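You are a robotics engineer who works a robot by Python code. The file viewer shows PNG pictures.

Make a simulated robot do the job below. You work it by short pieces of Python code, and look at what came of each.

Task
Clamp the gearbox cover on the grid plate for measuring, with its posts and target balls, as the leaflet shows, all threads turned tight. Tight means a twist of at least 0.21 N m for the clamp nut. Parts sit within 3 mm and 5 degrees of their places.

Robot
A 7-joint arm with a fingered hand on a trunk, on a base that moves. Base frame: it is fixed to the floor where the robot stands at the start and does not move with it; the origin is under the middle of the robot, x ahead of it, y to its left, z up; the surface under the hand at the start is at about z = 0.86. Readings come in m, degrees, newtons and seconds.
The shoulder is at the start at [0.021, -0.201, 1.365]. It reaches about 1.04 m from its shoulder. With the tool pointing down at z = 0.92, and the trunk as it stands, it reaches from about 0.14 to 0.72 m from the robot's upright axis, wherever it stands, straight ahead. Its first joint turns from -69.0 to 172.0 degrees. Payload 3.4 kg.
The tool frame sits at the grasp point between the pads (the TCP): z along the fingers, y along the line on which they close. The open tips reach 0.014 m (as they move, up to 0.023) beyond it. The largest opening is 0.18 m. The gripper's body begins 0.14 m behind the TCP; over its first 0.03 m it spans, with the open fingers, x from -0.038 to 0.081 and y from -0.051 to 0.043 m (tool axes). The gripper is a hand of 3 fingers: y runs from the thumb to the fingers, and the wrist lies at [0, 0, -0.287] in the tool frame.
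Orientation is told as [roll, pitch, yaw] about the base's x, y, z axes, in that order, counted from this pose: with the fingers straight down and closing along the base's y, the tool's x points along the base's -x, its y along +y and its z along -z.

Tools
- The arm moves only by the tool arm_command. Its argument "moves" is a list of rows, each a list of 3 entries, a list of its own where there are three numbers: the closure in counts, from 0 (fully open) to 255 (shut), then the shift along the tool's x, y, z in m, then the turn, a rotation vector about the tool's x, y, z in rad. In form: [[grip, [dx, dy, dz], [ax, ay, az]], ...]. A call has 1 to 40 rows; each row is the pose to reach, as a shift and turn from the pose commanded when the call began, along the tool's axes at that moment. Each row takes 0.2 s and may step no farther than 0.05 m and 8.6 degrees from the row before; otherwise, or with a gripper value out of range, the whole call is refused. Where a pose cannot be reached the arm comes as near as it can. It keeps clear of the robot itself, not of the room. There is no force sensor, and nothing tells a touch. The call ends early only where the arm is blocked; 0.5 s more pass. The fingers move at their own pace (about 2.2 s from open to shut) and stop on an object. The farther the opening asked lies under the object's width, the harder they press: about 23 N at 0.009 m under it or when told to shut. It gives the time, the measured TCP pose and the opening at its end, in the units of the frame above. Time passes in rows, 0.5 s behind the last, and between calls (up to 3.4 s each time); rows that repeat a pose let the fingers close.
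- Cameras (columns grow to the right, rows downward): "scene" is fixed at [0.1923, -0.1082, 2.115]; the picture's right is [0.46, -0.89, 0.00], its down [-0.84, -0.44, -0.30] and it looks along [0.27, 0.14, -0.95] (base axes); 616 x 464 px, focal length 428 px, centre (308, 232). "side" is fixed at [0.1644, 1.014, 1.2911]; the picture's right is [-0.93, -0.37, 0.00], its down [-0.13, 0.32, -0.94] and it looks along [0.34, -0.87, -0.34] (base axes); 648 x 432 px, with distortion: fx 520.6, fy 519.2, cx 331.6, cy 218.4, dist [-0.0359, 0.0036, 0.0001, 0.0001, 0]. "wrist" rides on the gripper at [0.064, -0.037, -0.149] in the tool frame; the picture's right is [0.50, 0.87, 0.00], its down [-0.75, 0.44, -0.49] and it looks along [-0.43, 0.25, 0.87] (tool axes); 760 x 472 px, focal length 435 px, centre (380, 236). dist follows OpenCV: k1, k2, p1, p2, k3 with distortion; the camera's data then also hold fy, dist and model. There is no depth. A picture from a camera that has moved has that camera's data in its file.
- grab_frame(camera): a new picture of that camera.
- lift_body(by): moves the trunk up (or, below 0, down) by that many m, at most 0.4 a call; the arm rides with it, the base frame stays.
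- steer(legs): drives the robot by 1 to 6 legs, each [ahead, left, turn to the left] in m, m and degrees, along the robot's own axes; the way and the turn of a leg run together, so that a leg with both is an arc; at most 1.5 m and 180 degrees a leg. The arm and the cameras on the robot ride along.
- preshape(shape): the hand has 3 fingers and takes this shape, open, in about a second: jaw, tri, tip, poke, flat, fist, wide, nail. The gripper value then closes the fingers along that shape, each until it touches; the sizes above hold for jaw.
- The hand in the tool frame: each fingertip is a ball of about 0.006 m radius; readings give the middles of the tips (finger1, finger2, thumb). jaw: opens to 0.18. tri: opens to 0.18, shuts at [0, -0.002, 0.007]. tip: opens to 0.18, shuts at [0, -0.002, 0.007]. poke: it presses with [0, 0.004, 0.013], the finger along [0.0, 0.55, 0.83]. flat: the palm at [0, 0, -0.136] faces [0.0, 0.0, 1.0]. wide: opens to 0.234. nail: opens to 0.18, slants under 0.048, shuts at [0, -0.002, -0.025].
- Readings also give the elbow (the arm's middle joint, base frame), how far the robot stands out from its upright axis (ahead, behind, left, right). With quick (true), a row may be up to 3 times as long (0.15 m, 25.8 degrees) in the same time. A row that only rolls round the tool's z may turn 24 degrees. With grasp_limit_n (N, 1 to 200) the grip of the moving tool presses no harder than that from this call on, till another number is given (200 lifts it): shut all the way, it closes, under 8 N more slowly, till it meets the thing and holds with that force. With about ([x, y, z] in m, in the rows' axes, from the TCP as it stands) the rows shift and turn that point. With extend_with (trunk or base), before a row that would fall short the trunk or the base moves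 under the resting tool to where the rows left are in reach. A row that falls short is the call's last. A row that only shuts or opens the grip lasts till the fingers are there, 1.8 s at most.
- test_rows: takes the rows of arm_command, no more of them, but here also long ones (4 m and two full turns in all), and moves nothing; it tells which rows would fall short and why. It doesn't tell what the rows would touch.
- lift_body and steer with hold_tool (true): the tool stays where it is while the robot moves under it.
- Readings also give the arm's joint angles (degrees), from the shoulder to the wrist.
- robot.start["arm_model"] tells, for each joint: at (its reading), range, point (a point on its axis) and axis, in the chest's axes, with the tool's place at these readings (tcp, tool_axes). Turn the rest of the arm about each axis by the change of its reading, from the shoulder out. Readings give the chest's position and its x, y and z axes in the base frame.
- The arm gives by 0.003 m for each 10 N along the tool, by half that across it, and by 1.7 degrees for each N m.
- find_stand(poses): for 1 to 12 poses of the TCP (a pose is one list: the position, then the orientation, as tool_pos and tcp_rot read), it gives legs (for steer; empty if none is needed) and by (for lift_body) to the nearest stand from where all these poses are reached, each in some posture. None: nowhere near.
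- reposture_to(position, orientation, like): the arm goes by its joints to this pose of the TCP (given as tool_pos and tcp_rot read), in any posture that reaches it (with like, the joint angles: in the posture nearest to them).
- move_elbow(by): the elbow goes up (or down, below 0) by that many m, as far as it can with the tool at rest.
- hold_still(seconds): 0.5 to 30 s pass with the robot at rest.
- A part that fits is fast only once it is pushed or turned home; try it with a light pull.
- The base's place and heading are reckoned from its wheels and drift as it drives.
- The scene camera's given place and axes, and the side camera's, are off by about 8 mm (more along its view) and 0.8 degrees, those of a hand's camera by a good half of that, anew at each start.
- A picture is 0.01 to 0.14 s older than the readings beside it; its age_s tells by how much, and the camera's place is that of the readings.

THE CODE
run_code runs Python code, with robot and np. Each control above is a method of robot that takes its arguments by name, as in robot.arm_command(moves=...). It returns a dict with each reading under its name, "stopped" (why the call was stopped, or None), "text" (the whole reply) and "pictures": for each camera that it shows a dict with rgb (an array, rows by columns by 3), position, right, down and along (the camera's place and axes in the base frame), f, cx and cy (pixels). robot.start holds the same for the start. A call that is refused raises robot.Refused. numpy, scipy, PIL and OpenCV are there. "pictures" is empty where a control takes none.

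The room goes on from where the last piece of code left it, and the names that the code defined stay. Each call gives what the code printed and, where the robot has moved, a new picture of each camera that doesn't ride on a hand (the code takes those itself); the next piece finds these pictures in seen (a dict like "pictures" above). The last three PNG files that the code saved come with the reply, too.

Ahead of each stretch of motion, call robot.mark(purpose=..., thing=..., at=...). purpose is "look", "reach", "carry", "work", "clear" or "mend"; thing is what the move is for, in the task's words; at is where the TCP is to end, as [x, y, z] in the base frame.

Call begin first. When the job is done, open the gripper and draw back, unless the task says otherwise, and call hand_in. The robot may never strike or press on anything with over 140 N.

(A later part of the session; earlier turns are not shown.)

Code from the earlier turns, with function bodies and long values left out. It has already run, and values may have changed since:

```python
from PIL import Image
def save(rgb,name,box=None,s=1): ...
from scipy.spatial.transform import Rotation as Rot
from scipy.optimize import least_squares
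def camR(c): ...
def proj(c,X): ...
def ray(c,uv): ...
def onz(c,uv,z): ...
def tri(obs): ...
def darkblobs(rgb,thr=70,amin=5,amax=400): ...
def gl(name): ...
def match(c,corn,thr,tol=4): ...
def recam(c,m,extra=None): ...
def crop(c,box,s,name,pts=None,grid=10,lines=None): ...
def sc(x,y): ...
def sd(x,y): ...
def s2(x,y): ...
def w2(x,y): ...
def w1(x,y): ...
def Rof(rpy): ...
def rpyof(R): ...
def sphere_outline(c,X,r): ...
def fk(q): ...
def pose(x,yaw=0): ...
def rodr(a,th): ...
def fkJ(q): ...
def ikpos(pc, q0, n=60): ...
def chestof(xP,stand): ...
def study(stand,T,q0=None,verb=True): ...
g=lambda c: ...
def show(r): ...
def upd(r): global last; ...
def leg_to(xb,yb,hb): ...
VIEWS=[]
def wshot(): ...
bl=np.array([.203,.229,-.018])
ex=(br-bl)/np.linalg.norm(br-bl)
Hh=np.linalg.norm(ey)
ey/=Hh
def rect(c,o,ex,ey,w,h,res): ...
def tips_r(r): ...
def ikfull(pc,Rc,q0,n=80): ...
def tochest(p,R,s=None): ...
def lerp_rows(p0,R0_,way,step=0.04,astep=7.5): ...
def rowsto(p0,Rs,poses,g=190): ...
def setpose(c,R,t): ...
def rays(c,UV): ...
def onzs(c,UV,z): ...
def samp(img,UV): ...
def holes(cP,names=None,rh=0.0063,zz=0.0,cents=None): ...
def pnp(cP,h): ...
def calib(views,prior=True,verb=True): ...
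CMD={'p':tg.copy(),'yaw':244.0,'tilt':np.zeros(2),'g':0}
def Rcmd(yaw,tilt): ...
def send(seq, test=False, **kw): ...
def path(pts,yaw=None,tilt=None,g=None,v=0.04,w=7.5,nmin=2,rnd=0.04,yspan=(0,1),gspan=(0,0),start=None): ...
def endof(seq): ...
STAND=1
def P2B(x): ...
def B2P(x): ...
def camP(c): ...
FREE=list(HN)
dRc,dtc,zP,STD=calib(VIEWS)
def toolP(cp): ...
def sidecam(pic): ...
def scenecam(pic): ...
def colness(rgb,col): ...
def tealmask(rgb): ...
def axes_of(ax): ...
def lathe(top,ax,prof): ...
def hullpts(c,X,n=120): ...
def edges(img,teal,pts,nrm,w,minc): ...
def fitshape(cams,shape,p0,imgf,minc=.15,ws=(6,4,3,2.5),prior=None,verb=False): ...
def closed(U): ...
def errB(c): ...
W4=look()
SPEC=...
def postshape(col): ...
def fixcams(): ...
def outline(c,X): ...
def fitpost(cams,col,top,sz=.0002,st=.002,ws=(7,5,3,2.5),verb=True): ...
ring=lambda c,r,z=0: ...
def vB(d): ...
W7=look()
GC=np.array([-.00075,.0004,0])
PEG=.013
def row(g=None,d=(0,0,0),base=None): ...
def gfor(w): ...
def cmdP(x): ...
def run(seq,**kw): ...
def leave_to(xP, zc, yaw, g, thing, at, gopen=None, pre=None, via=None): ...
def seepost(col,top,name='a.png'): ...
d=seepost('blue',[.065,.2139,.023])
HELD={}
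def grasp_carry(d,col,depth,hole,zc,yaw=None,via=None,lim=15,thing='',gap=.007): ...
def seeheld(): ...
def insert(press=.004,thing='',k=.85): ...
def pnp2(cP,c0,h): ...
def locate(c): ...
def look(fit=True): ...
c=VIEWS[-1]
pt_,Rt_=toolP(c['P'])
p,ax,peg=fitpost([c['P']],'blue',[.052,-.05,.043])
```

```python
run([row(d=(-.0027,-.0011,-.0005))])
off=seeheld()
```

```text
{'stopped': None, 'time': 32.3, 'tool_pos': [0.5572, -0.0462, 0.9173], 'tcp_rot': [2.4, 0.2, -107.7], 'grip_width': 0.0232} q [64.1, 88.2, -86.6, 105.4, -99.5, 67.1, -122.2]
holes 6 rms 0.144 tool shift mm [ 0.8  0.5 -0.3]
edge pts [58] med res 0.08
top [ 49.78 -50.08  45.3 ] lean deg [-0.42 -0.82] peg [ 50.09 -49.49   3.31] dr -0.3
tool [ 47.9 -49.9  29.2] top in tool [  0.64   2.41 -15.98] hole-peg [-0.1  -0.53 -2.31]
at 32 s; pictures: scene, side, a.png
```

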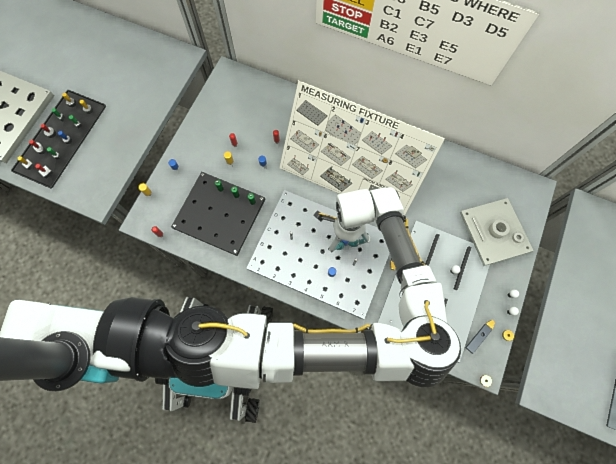

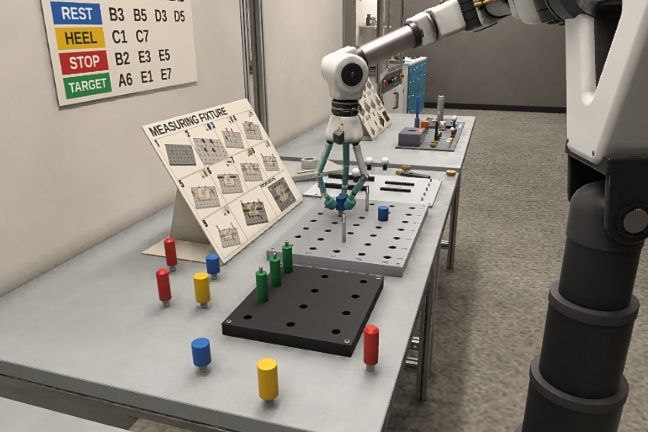

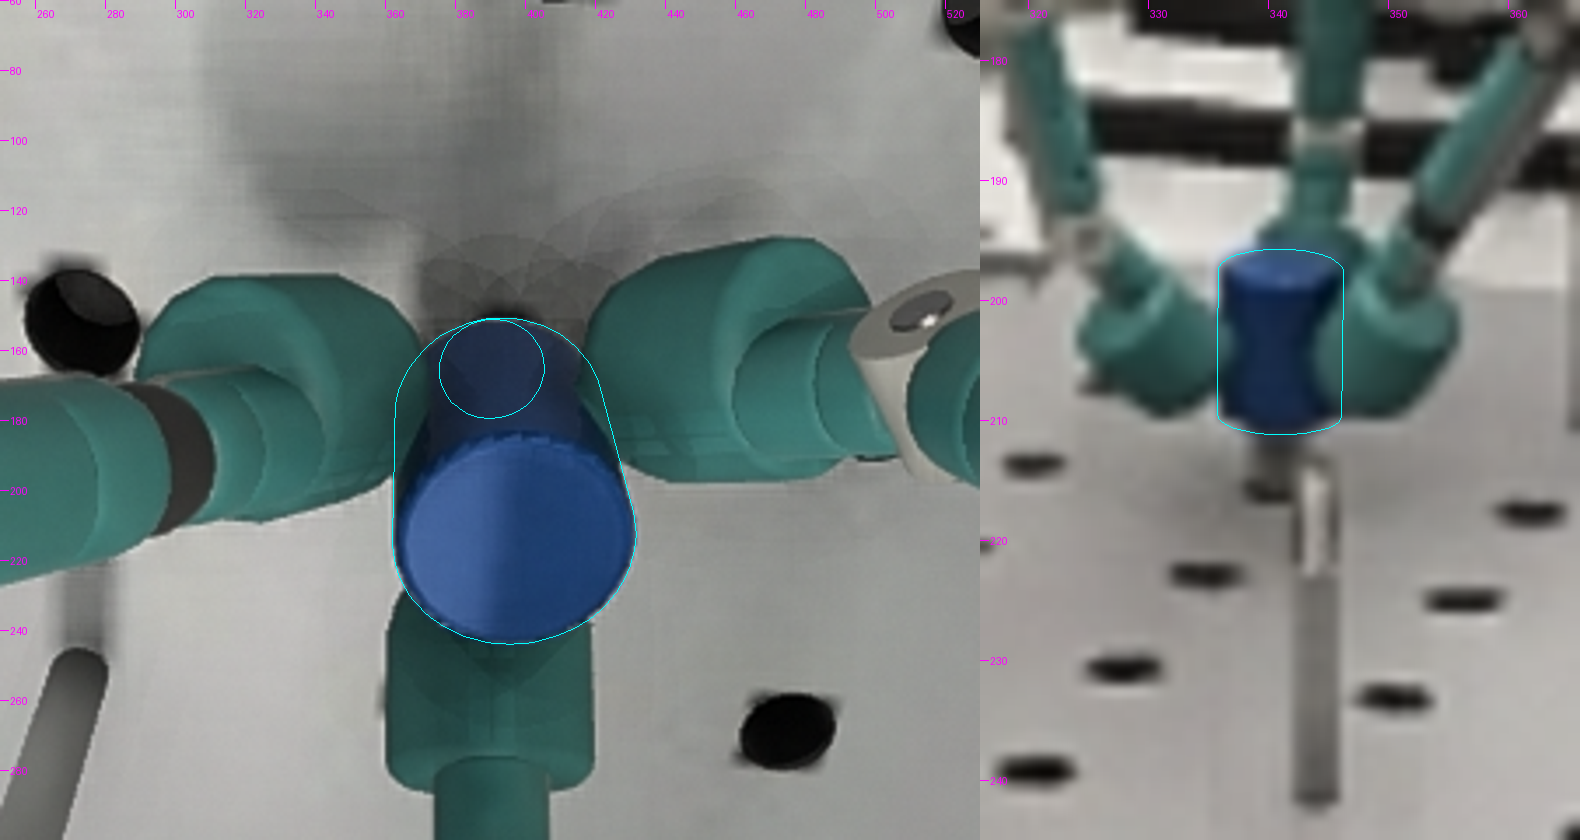

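```python
def sheet(c,X,top,name,extra=None):
    D,S=fixcams(); u=proj(D,top)[0].astype(int)
    a=crop(c['P'],(250,60,530,300),3.5,None,lines=[outline(c['P'],X)]+(extra or []),grid=20)
    b=crop(D,(u[0]-25,u[1]-22,u[0]+25,u[1]+48),12,None,lines=[outline(D,X)])
    im=Image.new('RGB',(a.width+b.width,max(a.height,b.height))); im.paste(a,(0,0)); im.paste(b,(a.width,0)); im.save(name)
def insert(press=.004,thing='',enter=.0045,ybias=0):
    col=HELD['col']; off=HELD['off']; h=gl(HELD['hole']); gap=-off[2]; lat=np.array([off[0],off[1]+ybias,0]); z0=toolP(VIEWS[-1]['P'])[0][2]
    zseat=SPEC[col]['h']-HELD['depth']
    robot.mark(purpose='work',thing=thing+' into '+HELD['hole'],at=(CMD['p']+vB(lat+[0,0,-gap-PEG])).round(3).tolist())
    zs=([-(gap-.003)*.6,-(gap-.003)] if gap>.005 else [-gap*.3])+[-gap-.001,-gap-enter]
    run([row(d=lat+[0,0,z]) for z in zs])
    c=look(); pt_,Rt_=toolP(c['P']); short=pt_[2]-(z0-gap-enter)
    p,ax,peg=fitpost([c['P']],col,pt_+Rt_@(GC+[0,0,-HELD['depth']])); print('tool',(pt_*1e3).round(1),'short',round(short*1e3,1))
    if short>.0022:
        sheet(c,postshape(col)(p),p[:3],'b.png'); print('NOT ENTERED'); return False
    gp=p[:3]-ax*(HELD['depth']+.004); l2=np.array([h[0]-gp[0],h[1]-gp[1],0])*.8; rest=pt_[2]-zseat
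    run([row(d=l2*.6+[0,0,-rest*.5]),row(d=l2+[0,0,-rest]),row(d=l2+[0,0,-rest-press])])
    c=look(); pt_,Rt_=toolP(c['P'])
    p,ax,peg=fitpost([c['P']],col,h+[0,0,SPEC[col]['h']]); print('tool',(pt_*1e3).round(1),'seat would be',round(zseat*1e3,1))
    sheet(c,postshape(col)(np.r_[h+[0,0,SPEC[col]['h']],0,0]),p[:3],'b.png')
    if HELD['hole'] in FREE: FREE.remove(HELD['hole'])
    return True
insert(thing='rest post',ybias=.0002)
```

```text
{'stopped': None, 'time': 33.3, 'tool_pos': [0.5582, -0.0469, 0.9099], 'tcp_rot': [2.4, 0.1, -107.7], 'grip_width': 0.0232} q [63.4, 87.6, -87.0, 104.7, -99.9, 66.1, -122.0]
holes 5 rms 0.053 tool shift mm [ 1.1 -0.8 -0.6]
edge pts [58] med res 0.06
top [ 50.05 -49.99  37.05] lean deg [-0.05 -0.1 ] peg [ 50.09 -49.92  -4.95] dr -0.28
tool [ 48.1 -49.9  21. ] short -1.4
{'stopped': None, 'time': 34.1, 'tool_pos': [0.5585, -0.0473, 0.9017], 'tcp_rot': [2.5, 0.2, -107.7], 'grip_width': 0.0233} q [62.6, 87.2, -87.3, 104.3, -100.4, 64.9, -121.8]
holes 4 rms 0.051 tool shift mm [ 1.8  1.1 -0.1]
edge pts [55] med res 0.08
top [ 49.7  -49.79  30.  ] lean deg [-0.06  0.23] peg [ 49.74 -49.96 -12.  ] dr -0.31
tool [ 47.6 -49.9  13. ] seat would be 13.9
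at 34 s; pictures: scene, side, b.png
```

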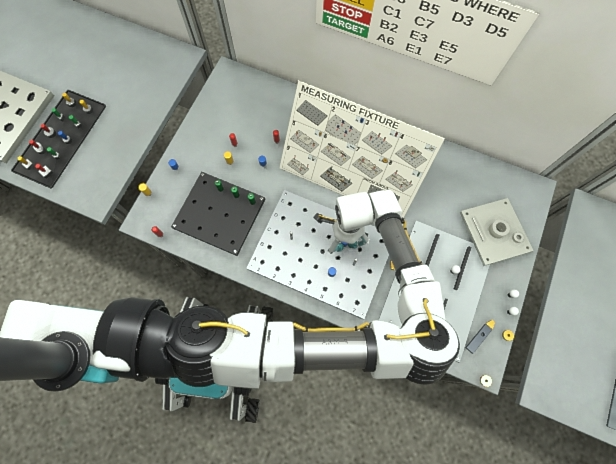

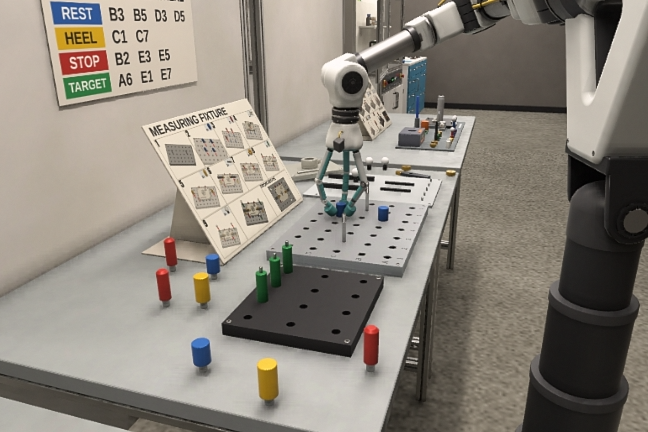

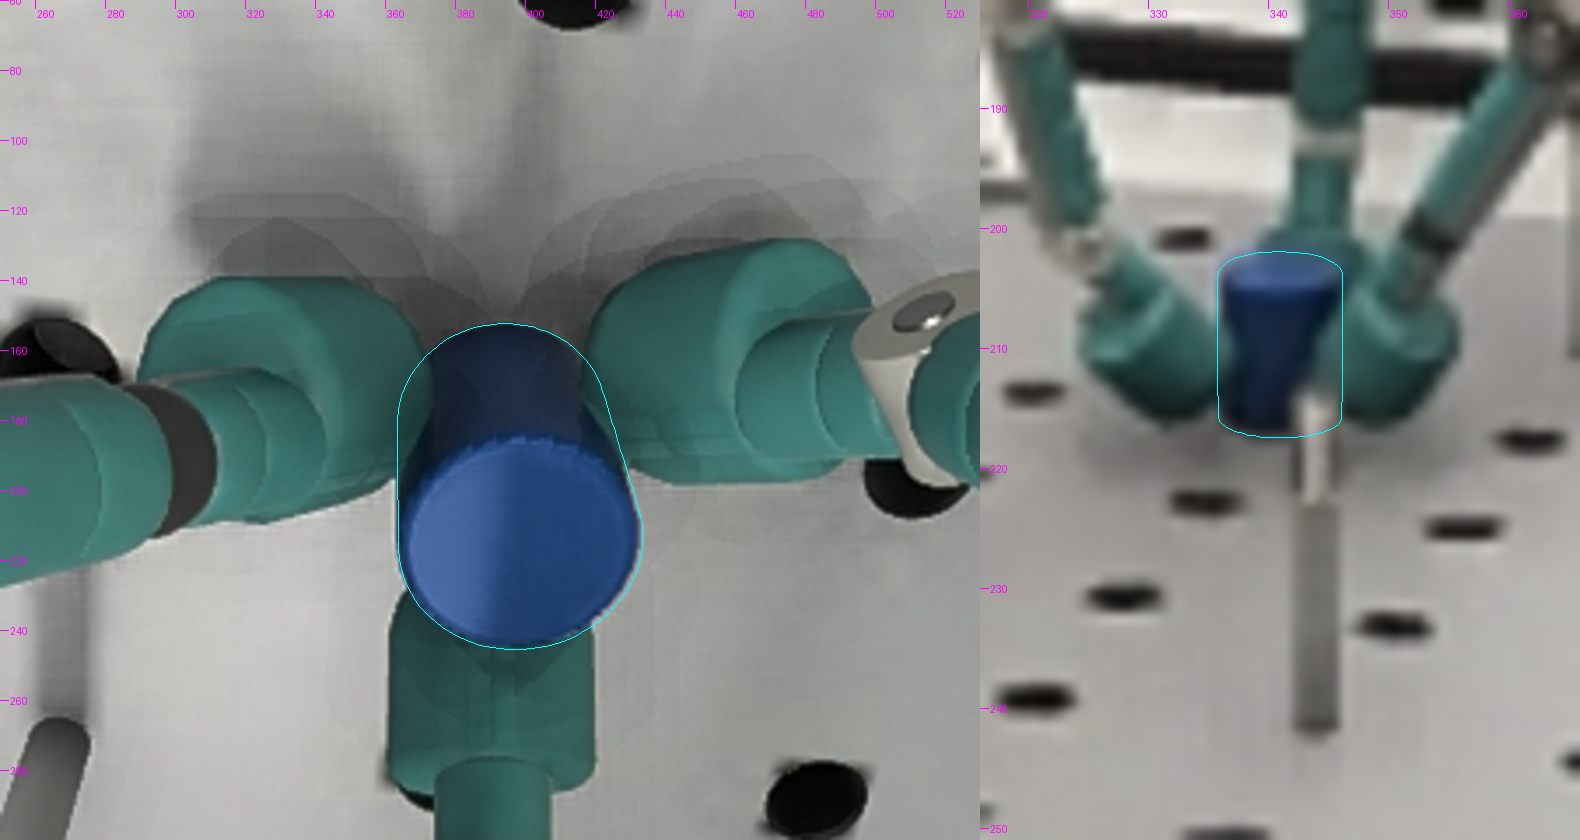

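```python
PEG=.0135
good=[v for v in VIEWS if len(v.get('h',{}))>=8]
print(len(good)); res=calib(good)
print(res[1],dtc)
```

```text
13
dt mm [-2.23  4.18  2.79] +- [0.3  1.97 3.46] dR deg [-0.72 -0.29  0.2 ] +- [0.02 0.03 0.04] z 0.888 0.004
view resid [[ 0.91 -0.04 -0.21  0.02  0.03 -0.03]
 [ 0.02 -0.48  0.94  0.01 -0.01 -0.01]
 [-0.35 -0.5   0.28 -0.02  0.04  0.04]
 [ 0.3  -0.49 -0.12  0.04  0.04 -0.05]
 [-0.81 -0.37 -1.99  0.06  0.07 -0.02]
 [ 0.49  0.22  0.46 -0.08 -0.02  0.01]
 [-0.52  0.97  0.41  0.04 -0.04 -0.02]
 [-0.53  0.97  0.41  0.04 -0.04 -0.02]]
{0: (np.float64(0.504), np.float64(-0.0074), np.float64(3.95)), 1: (np.float64(0.5076), np.float64(-0.0006), np.float64(4.53))}
[-0.00223014  0.00417639  0.0027893 ] [-0.00299509  0.0045843   0.00258548]
at 34 s; pictures: none, as the robot has not moved
```

```python
dRc,dtc,zP,STD=res
for c,top in((W4,[-.0458,.2007,.0235]),(W7,[-.05,-.05,.03]),(VIEWS[-1],[.05,-.05,.03])):
    pt_,Rt_=toolP(c['P']); p,ax,peg=fitpost([c['P']],'blue',top,verb=False); k=(p[2]-pt_[2]+.004)
    print((Rt_.T@(p[:3]-ax*k-pt_)*1e3).round(2),(errB(c)*1e3).round(1))
GC=np.array([-.0006,.0002,0])
E=np.array([0,0,.0005])
def leave_to(xP,zc,yaw,g,thing,at,gopen=None,unload=.004,via=None,tilt=(0,0),v=.04):
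    robot.mark(purpose='clear',thing=thing[0],at=(CMD['p']+[0,0,.05]).round(3).tolist())
    run([row(d=(0,0,unload)),(gopen or g,*row(d=(0,0,unload))[1:])])
    robot.mark(purpose='reach',thing=thing[1],at=P2B(at).round(3).tolist())
    a=CMD['p'].copy(); a[2]=cmdP([0,0,zc])[2]; b=cmdP([xP[0],xP[1],max(zc,xP[2])])
    pts=[a]+[cmdP(v) for v in (via or [])]+([b] if xP[2]<zc-.003 else [])+[cmdP(xP)]
    return run(path(pts,yaw=yaw,tilt=tilt,g=g,yspan=(.2,.8),gspan=(.3,.3),v=v,rnd=.035))
leave_to([.195,.2863,.028],.105,250,190,('rest post in D5','rest post (blue)'),[.195,.2863,.016],unload=.0035)
d=seepost('blue',[.195,.2863,.0235])
```

```text
[-0.04  0.68  4.  ] [1.2 0.4 1.5]
[-0.12  0.65  4.  ] [ 0.9  0.  -2.3]
[1.41 2.05 4.1 ] [ 0.1  0.6 -1.7]
{'stopped': None, 'time': 35.5, 'tool_pos': [0.5574, -0.046, 0.9025], 'tcp_rot': [2.3, 0.2, -107.8], 'grip_width': 0.0455} q [62.6, 87.2, -87.2, 104.4, -100.3, 65.2, -121.9]
{'stopped': None, 'time': 39.3, 'tool_pos': [0.6805, 0.298, 0.917], 'tcp_rot': [0.1, -0.1, -110.0], 'grip_width': 0.0467} q [72.9, 36.3, -84.3, 70.6, -102.0, 81.3, -104.8]
holes 2 rms 0.021 tool shift mm [-0.5  0.2  0.3]
edge pts [120] med res 0.08
top [194.61 286.08  23.5 ] lean deg [-0.06 -0.16] peg [194.66 286.2  -18.5 ] dr -0.32
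tool [195.7 283.8  28.2] post top - tool [-1.02  2.96 -4.71]
at 39 s; pictures: scene, side, a.png
```

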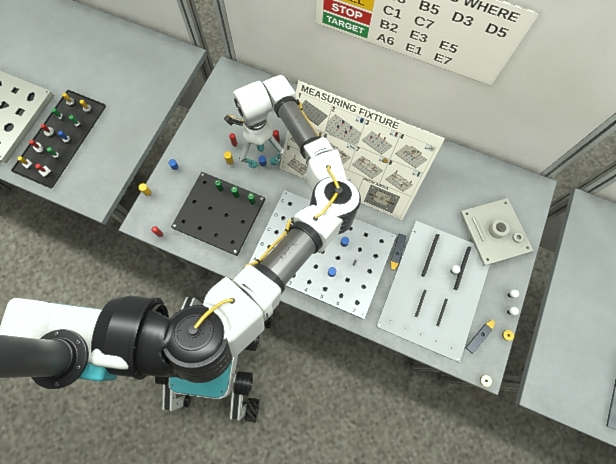

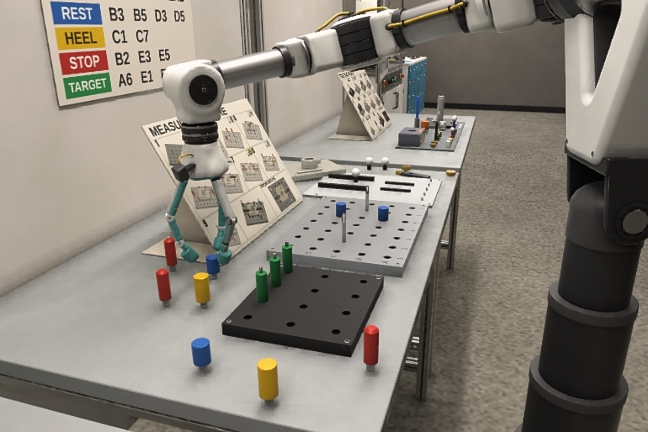

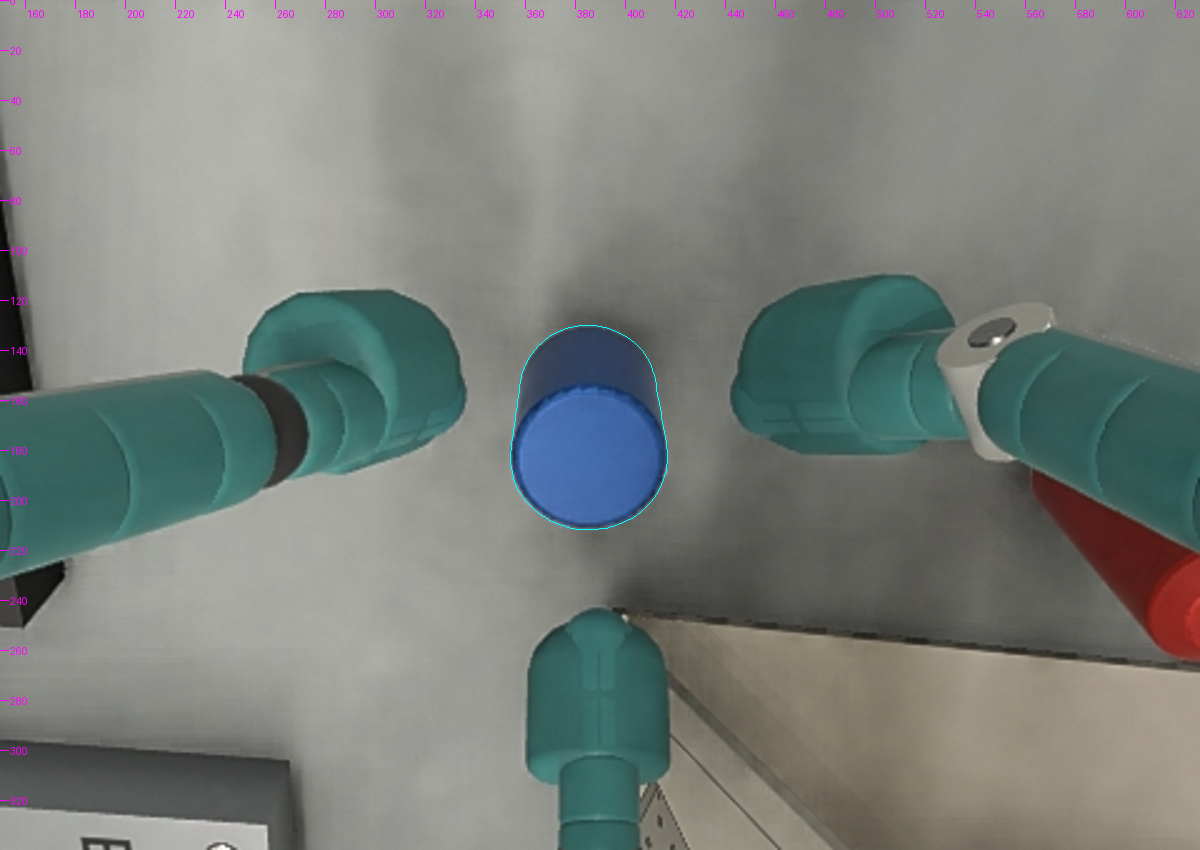

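```python
GC=np.array([.0001,.0008,0])
def grasp_carry(d,col,depth,hole,zc,ztop,yaw=None,via=None,lim=15,thing='',gap=.005,tilt=None,hover=None):
    tgt=CMD['p']+vB([d[0],d[1],d[2]-depth]); z0=toolP(VIEWS[-1]['P'])[0][2]
    l=vB([d[0],d[1],0]); dz=d[2]-depth
    seq=[(CMD['g'],CMD['p']+l*f+[0,0,dz*k],CMD['yaw'],CMD['tilt']) for f,k in((.8,.35),(1,.8),(1,1))]; seq+=[(255,*seq[-1][1:])]
    r=run(seq,grasp_limit_n=lim); w=r['grip_width']
    if not (2*SPEC[col]['r']-.006<w<2*SPEC[col]['r']+.002): raise RuntimeError('width %s'%w)
    c=look(); pt_,Rt_=toolP(c['P'])
    if len(c['h'])>=4: depth=ztop-pt_[2]
    else: depth=(ztop-pt_[2]+depth)/2
    p,ax,peg=fitpost([c['P']],col,pt_+Rt_@(GC+[0,0,-depth])); peg=p[:3]-ax*(SPEC[col]['h']+PEG)
    pin=Rt_.T@(peg-pt_); print('depth',round(depth*1e3,1),'peg in tool',(pin*1e3).round(1))
    HELD.update(col=col,depth=depth,hole=hole)
    zseat=SPEC[col]['h']-depth; h=gl(hole)
    robot.mark(purpose='carry',thing=thing+' to '+hole,at=P2B(h+[0,0,zseat]).round(3).tolist())
    a=CMD['p'].copy(); a[2]=cmdP([0,0,zc])[2]
    Rn=Rcmd(CMD['yaw'] if yaw is None else yaw,CMD['tilt'] if tilt is None else tilt); o=-(Rn@pin); o[2]=0
    run(path([a]+[cmdP(v) for v in (via or [])]+[cmdP(h+[0,0,zc])+o,cmdP(h+[0,0,zseat+PEG+gap])+o],yaw=yaw,tilt=tilt,yspan=(.15,.8)))
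    return seeheld()
d=seepost('blue',[.195,.2863,.0235])
off=grasp_carry(d,'blue',.009,'D3',.095,.0235,thing='rest post')
```

```text
holes 2 rms 0.021 tool shift mm [-0.5  0.2  0.3]
edge pts [120] med res 0.07
top [194.61 286.07  23.5 ] lean deg [-0.03 -0.18] peg [194.63 286.2  -18.5 ] dr -0.32
tool [195.7 283.8  28.2] post top - tool [-1.85  2.55 -4.72]
{'stopped': None, 'time': 41.8, 'tool_pos': [0.6781, 0.302, 0.9015], 'tcp_rot': [0.1, -0.1, -110.0], 'grip_width': 0.0225} q [71.9, 35.4, -84.6, 69.7, -102.6, 80.0, -104.7]
holes 2 rms 0.013 tool shift mm [-0.5 -0.8  0.2]
edge pts [60] med res 0.05
top [195.64 290.56  23.34] lean deg [1.86 3.77] peg [194.28 287.8  -18.54] dr -0.14
depth 9.2 peg in tool [-0.3  0.5 34.2]
{'stopped': None, 'time': 45.0, 'tool_pos': [0.5537, 0.0521, 0.927], 'tcp_rot': [-0.1, -0.3, -110.0], 'grip_width': 0.0226} q [67.8, 77.0, -86.0, 107.5, -100.6, 75.0, -107.7]
holes 13 rms 0.103 tool shift mm [ 0.8 -1.2  0.6]
edge pts [61] med res 0.09
top [51.66 50.94 48.47] lean deg [1.49 3.29] peg [50.57 48.52  6.55] dr -0.27
tool [50.3 48.2 39.3] top in tool [ 2.99  0.1  -9.17] hole-peg [-0.53  1.56 -5.06]
at 45 s; pictures: scene, side, a.png
```

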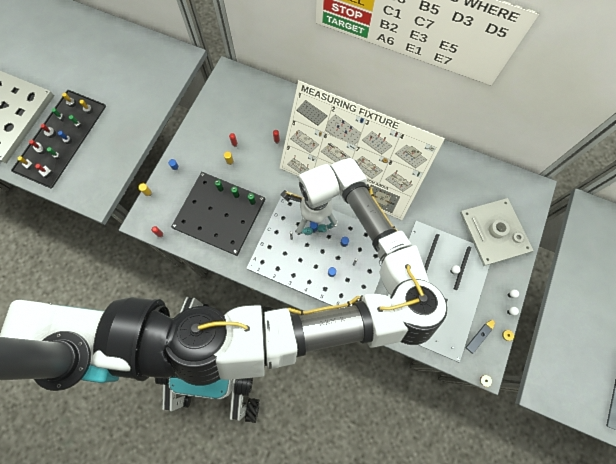

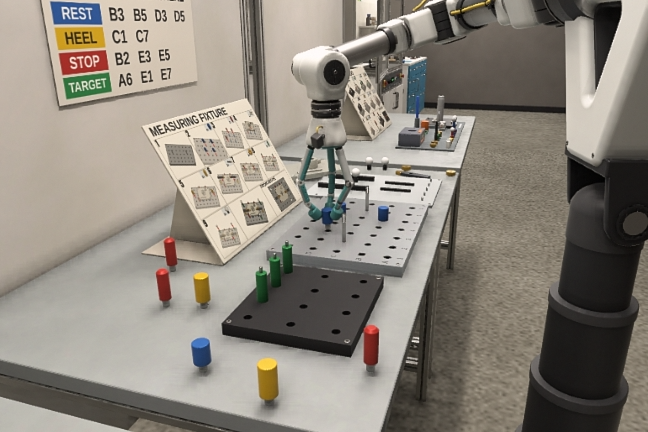

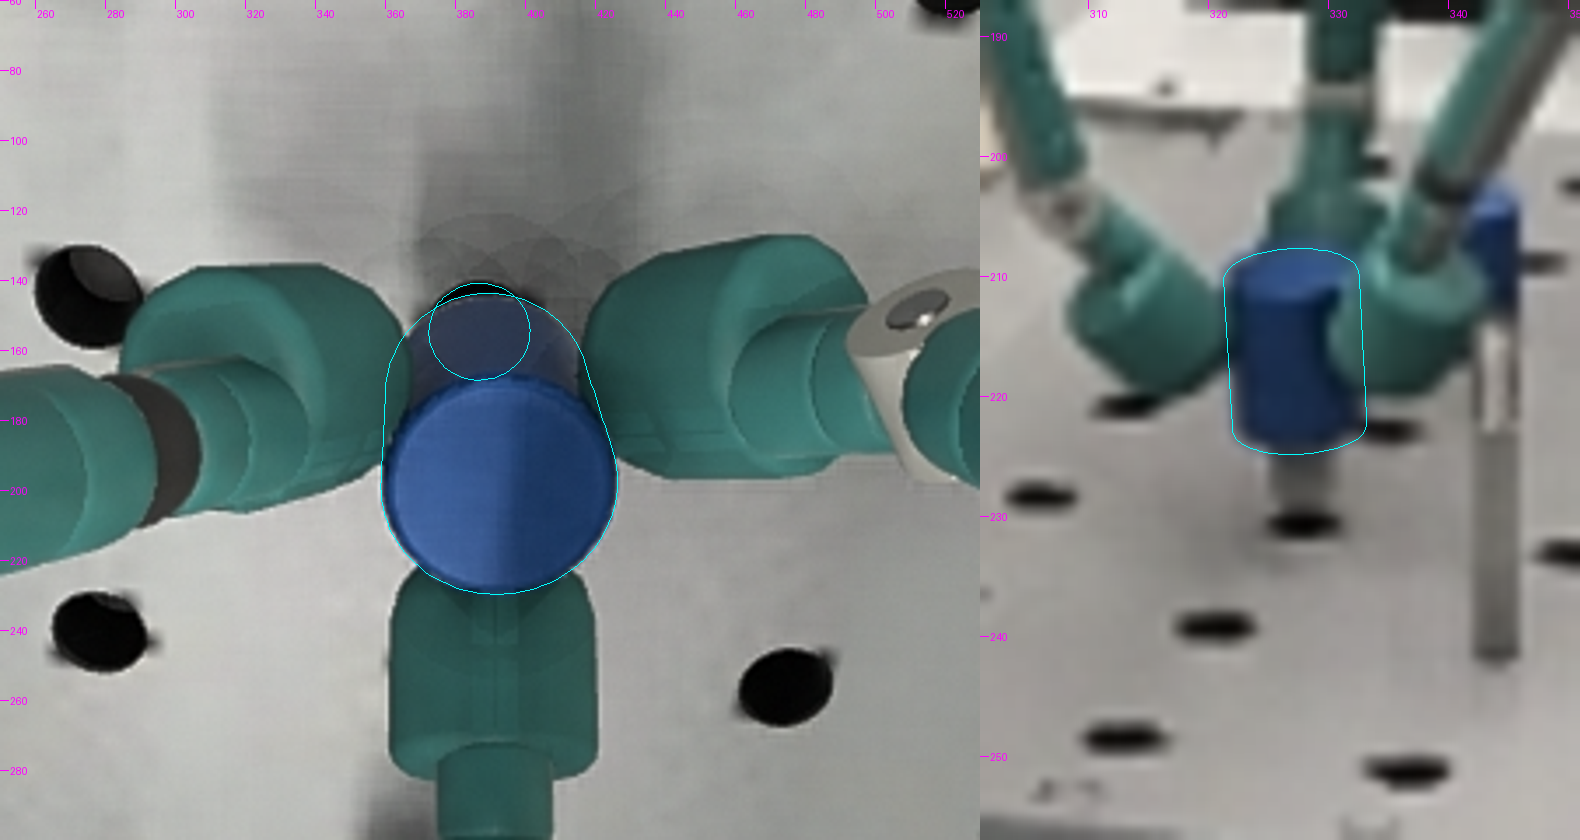

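```python
insert(thing='rest post',ybias=-.0002)
```

```text
{'stopped': None, 'time': 46.2, 'tool_pos': [0.5526, 0.0548, 0.9179], 'tcp_rot': [-0.1, -0.3, -110.0], 'grip_width': 0.0225} q [67.0, 76.3, -86.4, 107.2, -101.4, 74.1, -107.0]
holes 12 rms 0.066 tool shift mm [-0.7 -0.7 -0.2]
edge pts [58] med res 0.07
top [50.67 54.03 38.74] lean deg [1.12 5.66] peg [49.85 49.89 -3.04] dr -0.25
tool [49.3 51.1 29.6] short -0.2
{'stopped': None, 'time': 47.2, 'tool_pos': [0.5524, 0.0517, 0.9072], 'tcp_rot': [-0.1, -0.2, -110.0], 'grip_width': 0.0234} q [66.0, 76.2, -86.7, 106.3, -101.8, 72.6, -107.6]
holes 10 rms 0.075 tool shift mm [ 0.5 -0.9 -0.5]
edge pts [58] med res 0.06
top [50.11 50.59 30.  ] lean deg [-0.01  0.78] peg [ 50.12  50.03 -12.  ] dr -0.28
tool [49.1 48.4 19.7] seat would be 20.8
at 47 s; pictures: scene, side, b.png
```

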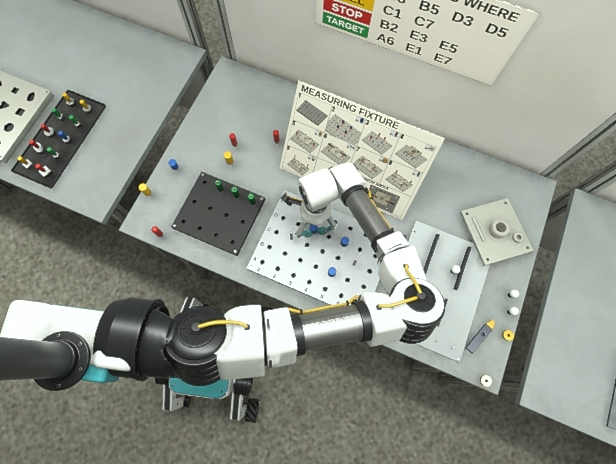

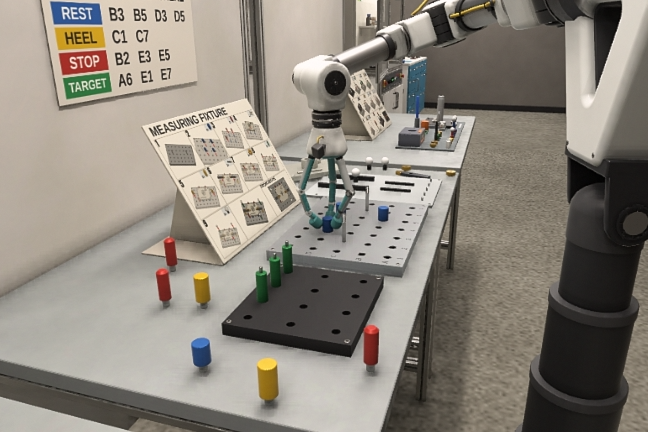

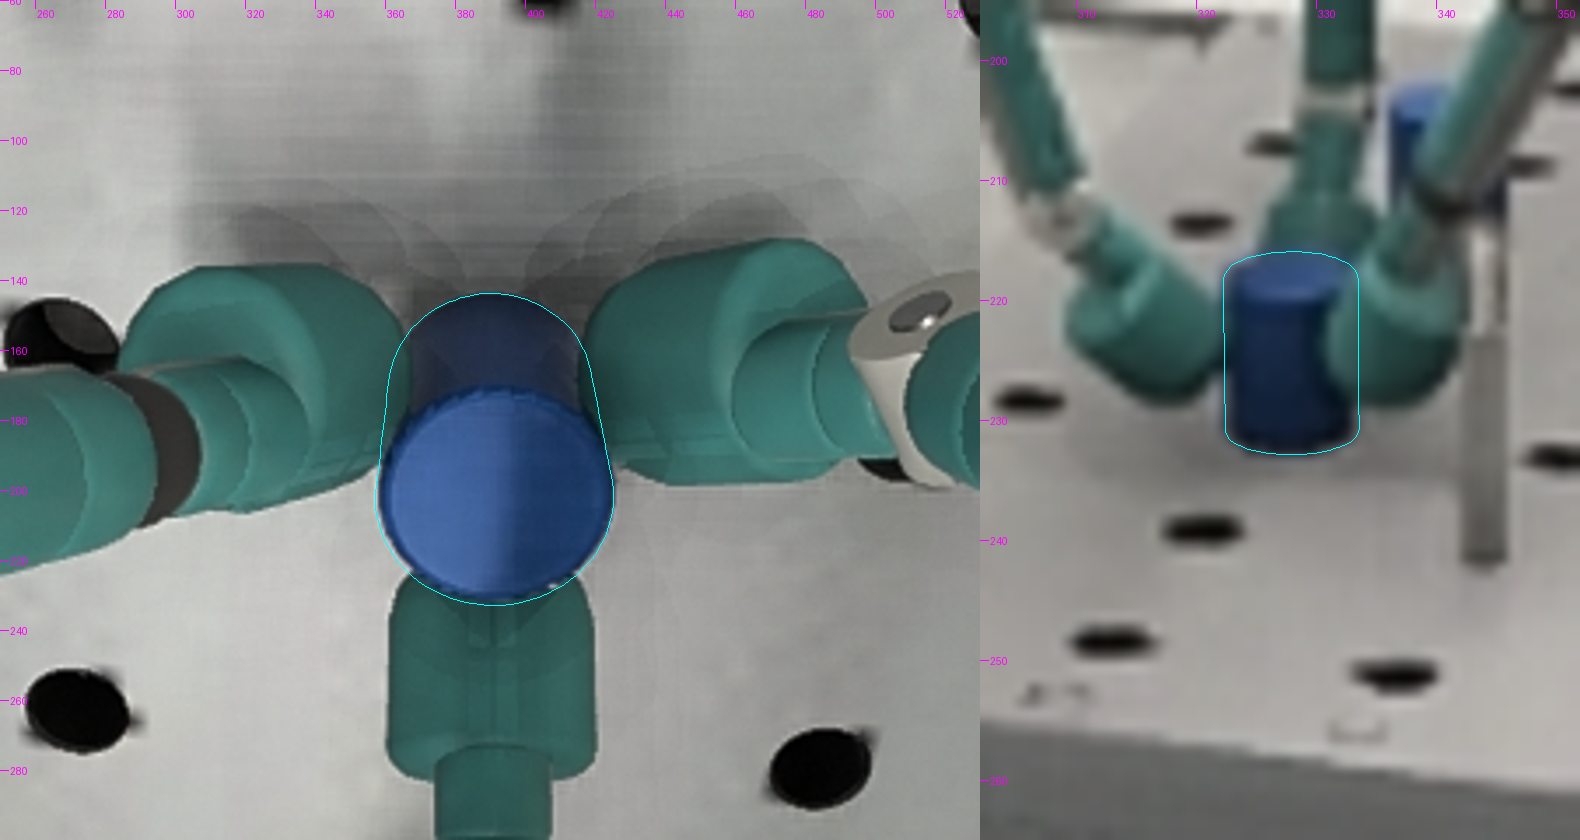

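```python
E=np.array([0,0.0008,.0005])
leave_to([.0722,.5368,.026],.10,256,190,('rest post in D3','rest post (blue)'),[.0722,.5368,.015],unload=.003)
d=seepost('blue',[.0722,.5368,.0235])
```

```text
{'stopped': None, 'time': 48.6, 'tool_pos': [0.5524, 0.0515, 0.9086], 'tcp_rot': [-0.1, -0.3, -110.0], 'grip_width': 0.045} q [66.1, 76.4, -86.6, 106.5, -101.8, 72.9, -107.6]
{'stopped': None, 'time': 53.2, 'tool_pos': [0.5388, 0.5404, 0.9148], 'tcp_rot': [-0.2, 0.2, -104.2], 'grip_width': 0.0466} q [73.7, 7.1, -87.5, 63.0, -104.8, 82.8, -88.8]
no holes
edge pts [120] med res 0.08
top [ 71.86 536.5   23.5 ] lean deg [-0.12 -0.25] peg [ 71.95 536.68 -18.5 ] dr -0.31
tool [ 72.7 536.9  26.7] post top - tool [-1.62 -0.26 -3.16]
at 53 s; pictures: scene, side, a.png
```

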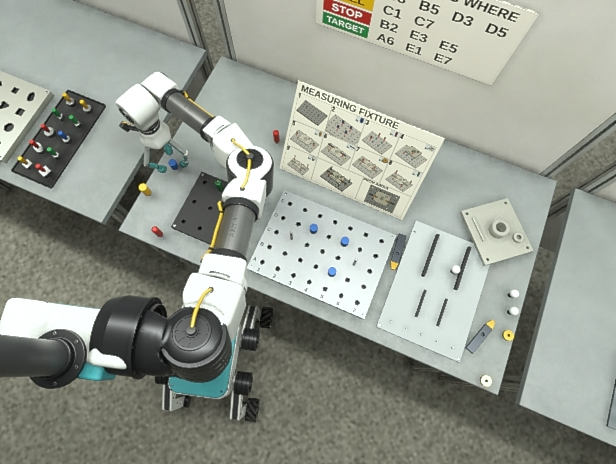

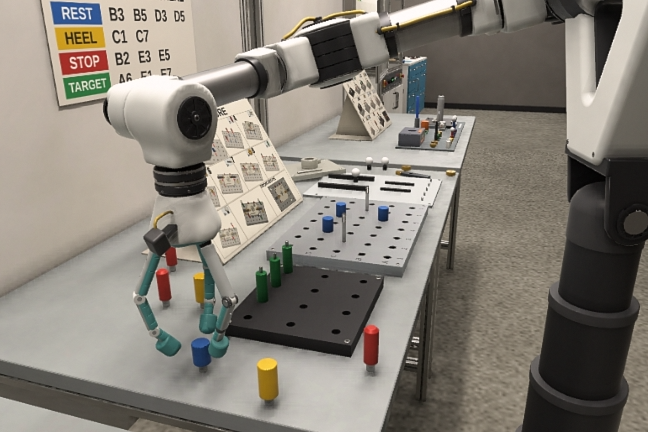

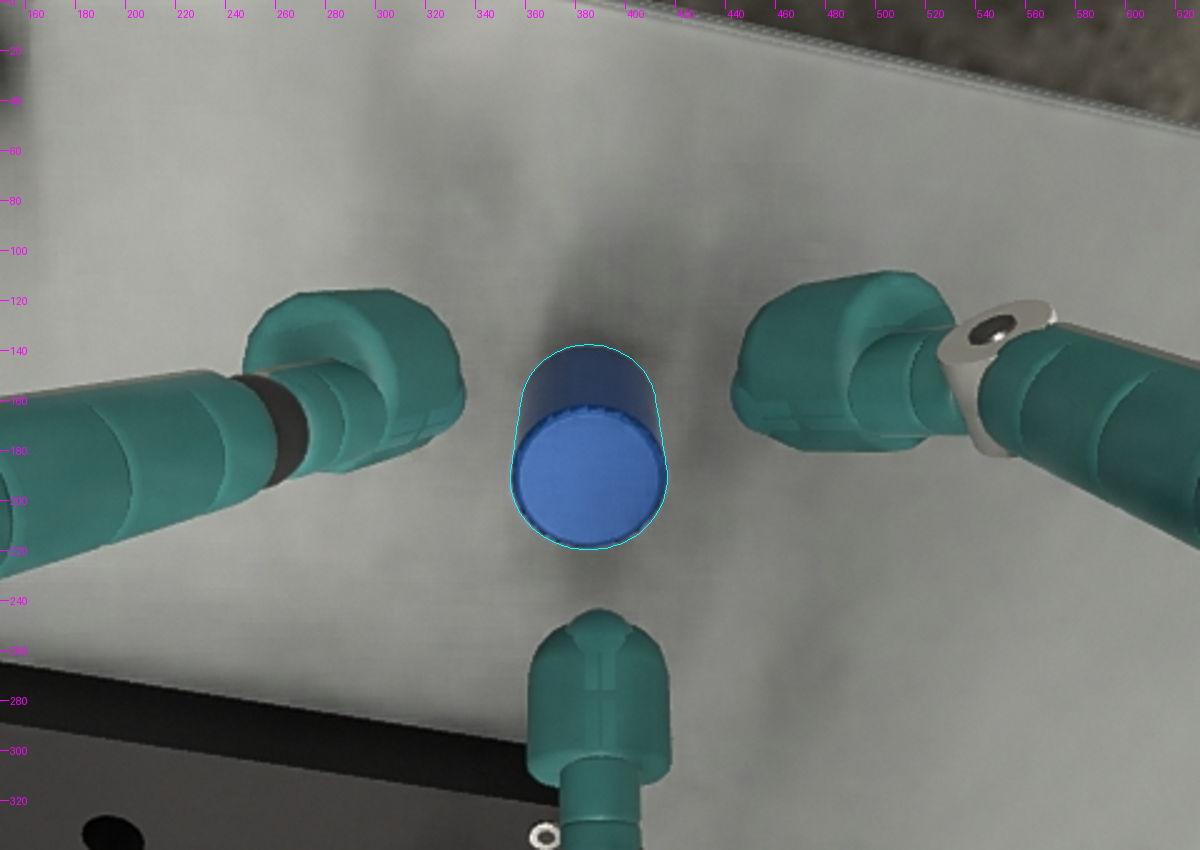

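```python
OBS={'stud2':(0,.1,.004,.061),'stud6':(0,-.1,.004,.061),'B5':(-.05,-.05,.012,.03),'D5':(.05,-.05,.012,.03),'D3':(.05,.05,.012,.03),
'yel1':(-.0394,.571,.012,.038),'yel2':(.1587,.3856,.012,.038),'red1':(-.143,.4708,.01,.046),'red2':(.2213,.3997,.01,.046),'red3':(.287,.2802,.01,.046),
'g1':(.0587,.3668,.01,.058),'g2':(.0587,.3118,.01,.058),'g3':(.0587,.2572,.01,.058),
'ball1':(.1005,-.3774,.0125,.03),'ball2':(.1018,-.5562,.0125,.022),'ball3':(.0529,-.5678,.0125,.022)}
def handspheres(w):
    k=(w-.043)/2; S=[]
    for a in np.radians([30,150,270]):
        e=np.array([np.cos(a),np.sin(a),0]); z=np.array([0,0,1.])
        pts=[(.034+k,.001,.012),(.040+k,-.008,.0125)]
        dj=np.array([.051+k*.75,-.026]); kn=np.array([.064+k*.3,-.076]); ba=np.array([.033,-.14])
        pts+=[(*(dj+(kn-dj)*t),.009) for t in np.linspace(0,1,7)]+[(*(kn+(ba-kn)*t),.01) for t in np.linspace(0,1,7)]
        S+=[(*(e*r+z*h),rr) for r,h,rr in pts]
    S+=[(0,0,h,.048) for h in(-.165,-.19,-.23,-.27)]+[(.066,-.038,-.16,.02),(.045,-.026,-.165,.015)]
    return np.array(S)
def leafdist(X):
    q=X-bl; a=np.clip(q@ex,0,.418); b=np.clip(q@ey,0,Hh); return np.linalg.norm(q-a[:,None]*ex-b[:,None]*ey,axis=1)
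def clear(pP,yaw,w,tilt=(0,0),skip=()):
    R=rodr([0,0,1],STD[STAND][2]).T@Rcmd(yaw,tilt); S=handspheres(w); X=np.array(pP)+S[:,:3]@R.T; out={}
    for k,(x,y,r,h) in OBS.items():
        if k in skip: continue
        dr=np.maximum(np.hypot(X[:,0]-x,X[:,1]-y)-r,0); dz=np.maximum(X[:,2]-h,0); out[k]=(np.hypot(dr,dz)-S[:,3]).min()
    out['leaf']=(leafdist(X)-S[:,3]).min()
    k=min(out,key=out.get); return k,round(out[k]*1e3,1)
def scan(xy,z,w,skip=(),yaws=range(180,330,10),tilt=(0,0)):
    print([(y,*min((clear([*xy,zz],y,w,tilt,skip) for zz in (z,z+.015,z+.03,z+.05)),key=lambda t:t[1])) for y in yaws])
for nm,xy,z,sk in(('B3',(-.05,.05),.02,()),):
    print(nm); scan(xy,z,.046,sk)
d[1]-=.0005
off=grasp_carry(d,'blue',.009,'B3',.112,.0235,yaw=226,thing='rest post')
```

```text
B3
[(180, 'stud2', np.float64(31.0)), (190, 'stud2', np.float64(38.1)), (200, 'D3', np.float64(33.4)), (210, 'D3', np.float64(30.6)), (220, 'stud2', np.float64(30.4)), (230, 'stud2', np.float64(22.3)), (240, 'stud2', np.float64(12.9)), (250, 'stud2', np.float64(5.0)), (260, 'stud2', np.float64(1.6)), (270, 'stud2', np.float64(5.6)), (280, 'stud2', np.float64(13.7)), (290, 'stud2', np.float64(23.2)), (300, 'stud2', np.float64(31.0)), (310, 'stud2', np.float64(38.1)), (320, 'D3', np.float64(33.4))]
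{'stopped': None, 'time': 55.7, 'tool_pos': [0.5361, 0.5405, 0.9035], 'tcp_rot': [-0.2, 0.2, -104.2], 'grip_width': 0.0212} q [72.8, 6.8, -88.0, 62.5, -105.4, 81.8, -88.8]
no holes
edge pts [61] med res 0.05
top [ 73.34 540.64  23.49] lean deg [-0.06  3.69] peg [ 73.39 537.94 -18.42] dr -0.14
depth 9.0 peg in tool [ 0.7  0.6 34.4]
{'stopped': None, 'time': 60.5, 'tool_pos': [0.4518, 0.0442, 0.9296], 'tcp_rot': [-0.1, -0.3, -133.7], 'grip_width': 0.0217} q [63.1, 85.3, -86.4, 124.6, -105.7, 72.6, -73.9]
holes 7 rms 0.086 tool shift mm [-0.1  0.9 -0.8]
edge pts [61] med res 0.07
top [-49.12  51.85  50.14] lean deg [2.13 2.86] peg [-50.69  49.76   8.22] dr -0.25
tool [-51.8  49.1  41.1] top in tool [ 3.79 -0.33 -9.02] hole-peg [ 0.74  0.32 -6.72]
at 61 s; pictures: scene, side, a.png
```

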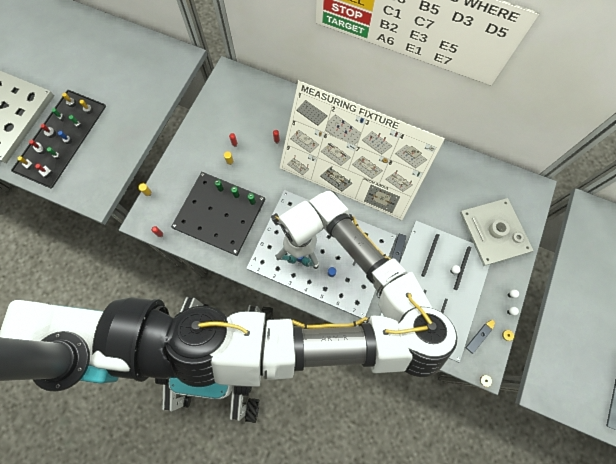

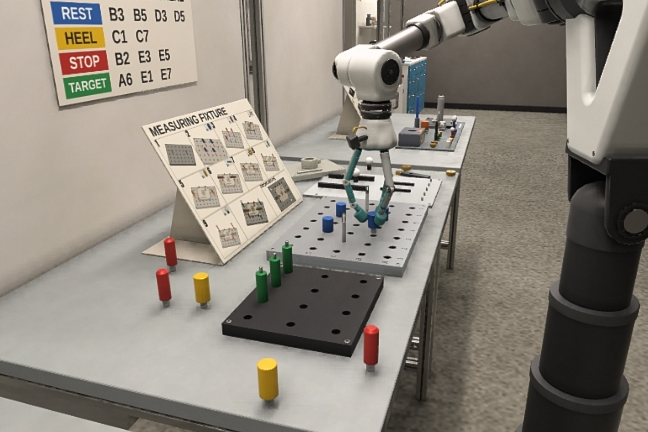

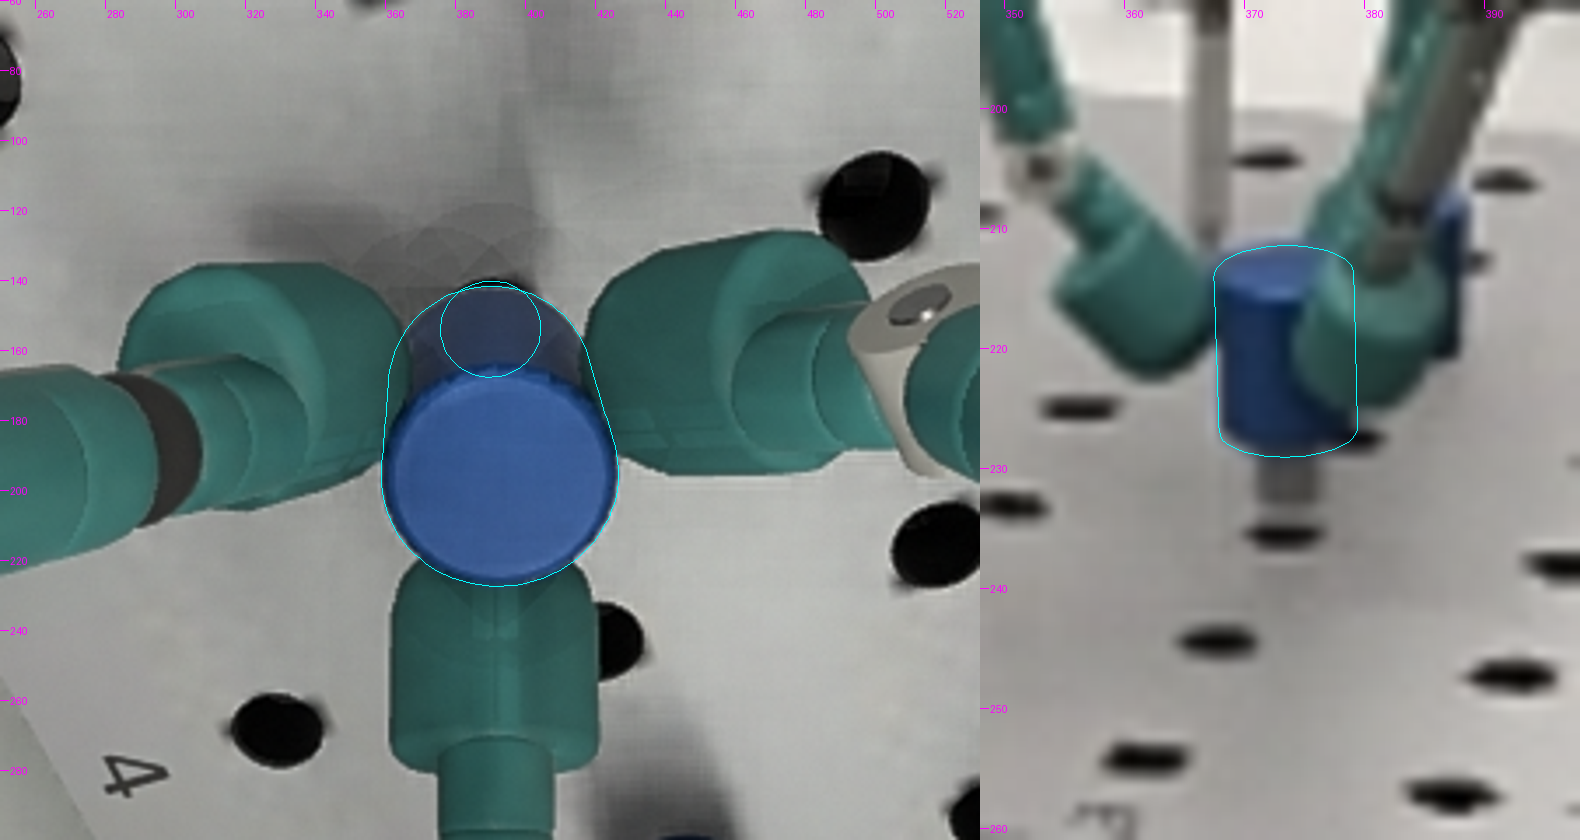

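```python
ok=insert(thing='rest post',ybias=-.0006)
OBS['B3']=(-.05,.05,.012,.03)
def scan(xy,z,w,skip=(),yaws=range(180,330,10),tilt=(0,0)):
    print(' '.join('%d:%s %.0f'%(y,*min((clear([*xy,zz],y,w,tilt,skip) for zz in (z,z+.015,z+.03,z+.05)),key=lambda t:t[1])) for y in yaws))
for nm,xy,z,sk in(('B2',(-.05,.1),.034,()),('E3',(.1,.05),.034,()),('E5',(.1,-.05),.034,()),('red1',(-.143,.4708),.028,('red1',)),('red2',(.2213,.3997),.028,('red2',)),('red3',(.287,.2802),.028,('red3',))):
    print(nm); scan(xy,z,.04,sk)
```

```text
{'stopped': None, 'time': 61.9, 'tool_pos': [0.4532, 0.0455, 0.917], 'tcp_rot': [-0.1, -0.1, -133.8], 'grip_width': 0.0217} q [61.9, 84.6, -87.0, 123.6, -106.9, 71.0, -73.8]
holes 6 rms 0.097 tool shift mm [-0.8 -0.3 -0.1]
edge pts [57] med res 0.08
top [-47.63  52.62  37.77] lean deg [3.26 3.99] peg [-50.02  49.69  -4.06] dr -0.19
tool [-50.4  49.6  28.8] short -1.1
{'stopped': None, 'time': 63.0, 'tool_pos': [0.4527, 0.0434, 0.9078], 'tcp_rot': [-0.1, 0.2, -133.7], 'grip_width': 0.022} q [60.9, 84.4, -87.5, 123.2, -107.9, 69.5, -73.7]
holes 6 rms 0.091 tool shift mm [0.1 0.5 0.8]
edge pts [58] med res 0.06
top [-49.86  50.39  30.  ] lean deg [0.1  0.55] peg [-49.94  49.99 -12.  ] dr -0.2
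tool [-51.7  48.3  19.7] seat would be 21.0
B2
180:stud2 12 190:stud2 5 200:stud2 -0 210:stud2 -9 220:stud2 -8 230:B3 -3 240:B3 -6 250:B3 -5 260:B3 -3 270:B3 1 280:B3 6 290:B3 12 300:stud2 12 310:stud2 5 320:stud2 -0
E3
180:D3 1 190:D3 6 200:D3 12 210:D3 18 220:D3 17 230:D3 11 240:D3 6 250:D3 1 260:D3 -3 270:D3 -6 280:D3 -5 290:D3 -3 300:D3 1 310:D3 6 320:D3 12
E5
180:D5 1 190:D5 6 200:D5 12 210:D5 18 220:D5 17 230:D5 11 240:D5 6 250:D5 1 260:D5 -3 270:D5 -6 280:D5 -5 290:D5 -3 300:D5 1 310:D5 6 320:D5 12
red1
180:yel1 92 190:yel1 99 200:yel1 104 210:yel1 98 220:yel1 90 230:yel1 84 240:yel1 79 250:yel1 76 260:yel1 75 270:yel1 76 280:yel1 80 290:yel1 85 300:yel1 92 310:yel1 99 320:yel1 104
red2
180:yel2 3 190:yel2 8 200:yel2 14 210:yel2 20 220:yel2 27 230:yel2 30 240:yel2 23 250:yel2 16 260:yel2 10 270:yel2 5 280:yel2 2 290:yel2 1 300:yel2 3 310:yel2 8 320:yel2 14
red3
180:leaf 13 190:leaf 13 200:leaf 4 210:leaf -3 220:leaf -8 230:leaf -9 240:leaf -10 250:leaf -9 260:leaf -9 270:leaf -6 280:leaf -1 290:leaf 8 300:leaf 13 310:leaf 13 320:leaf 4
at 63 s; pictures: scene, side, b.png
```

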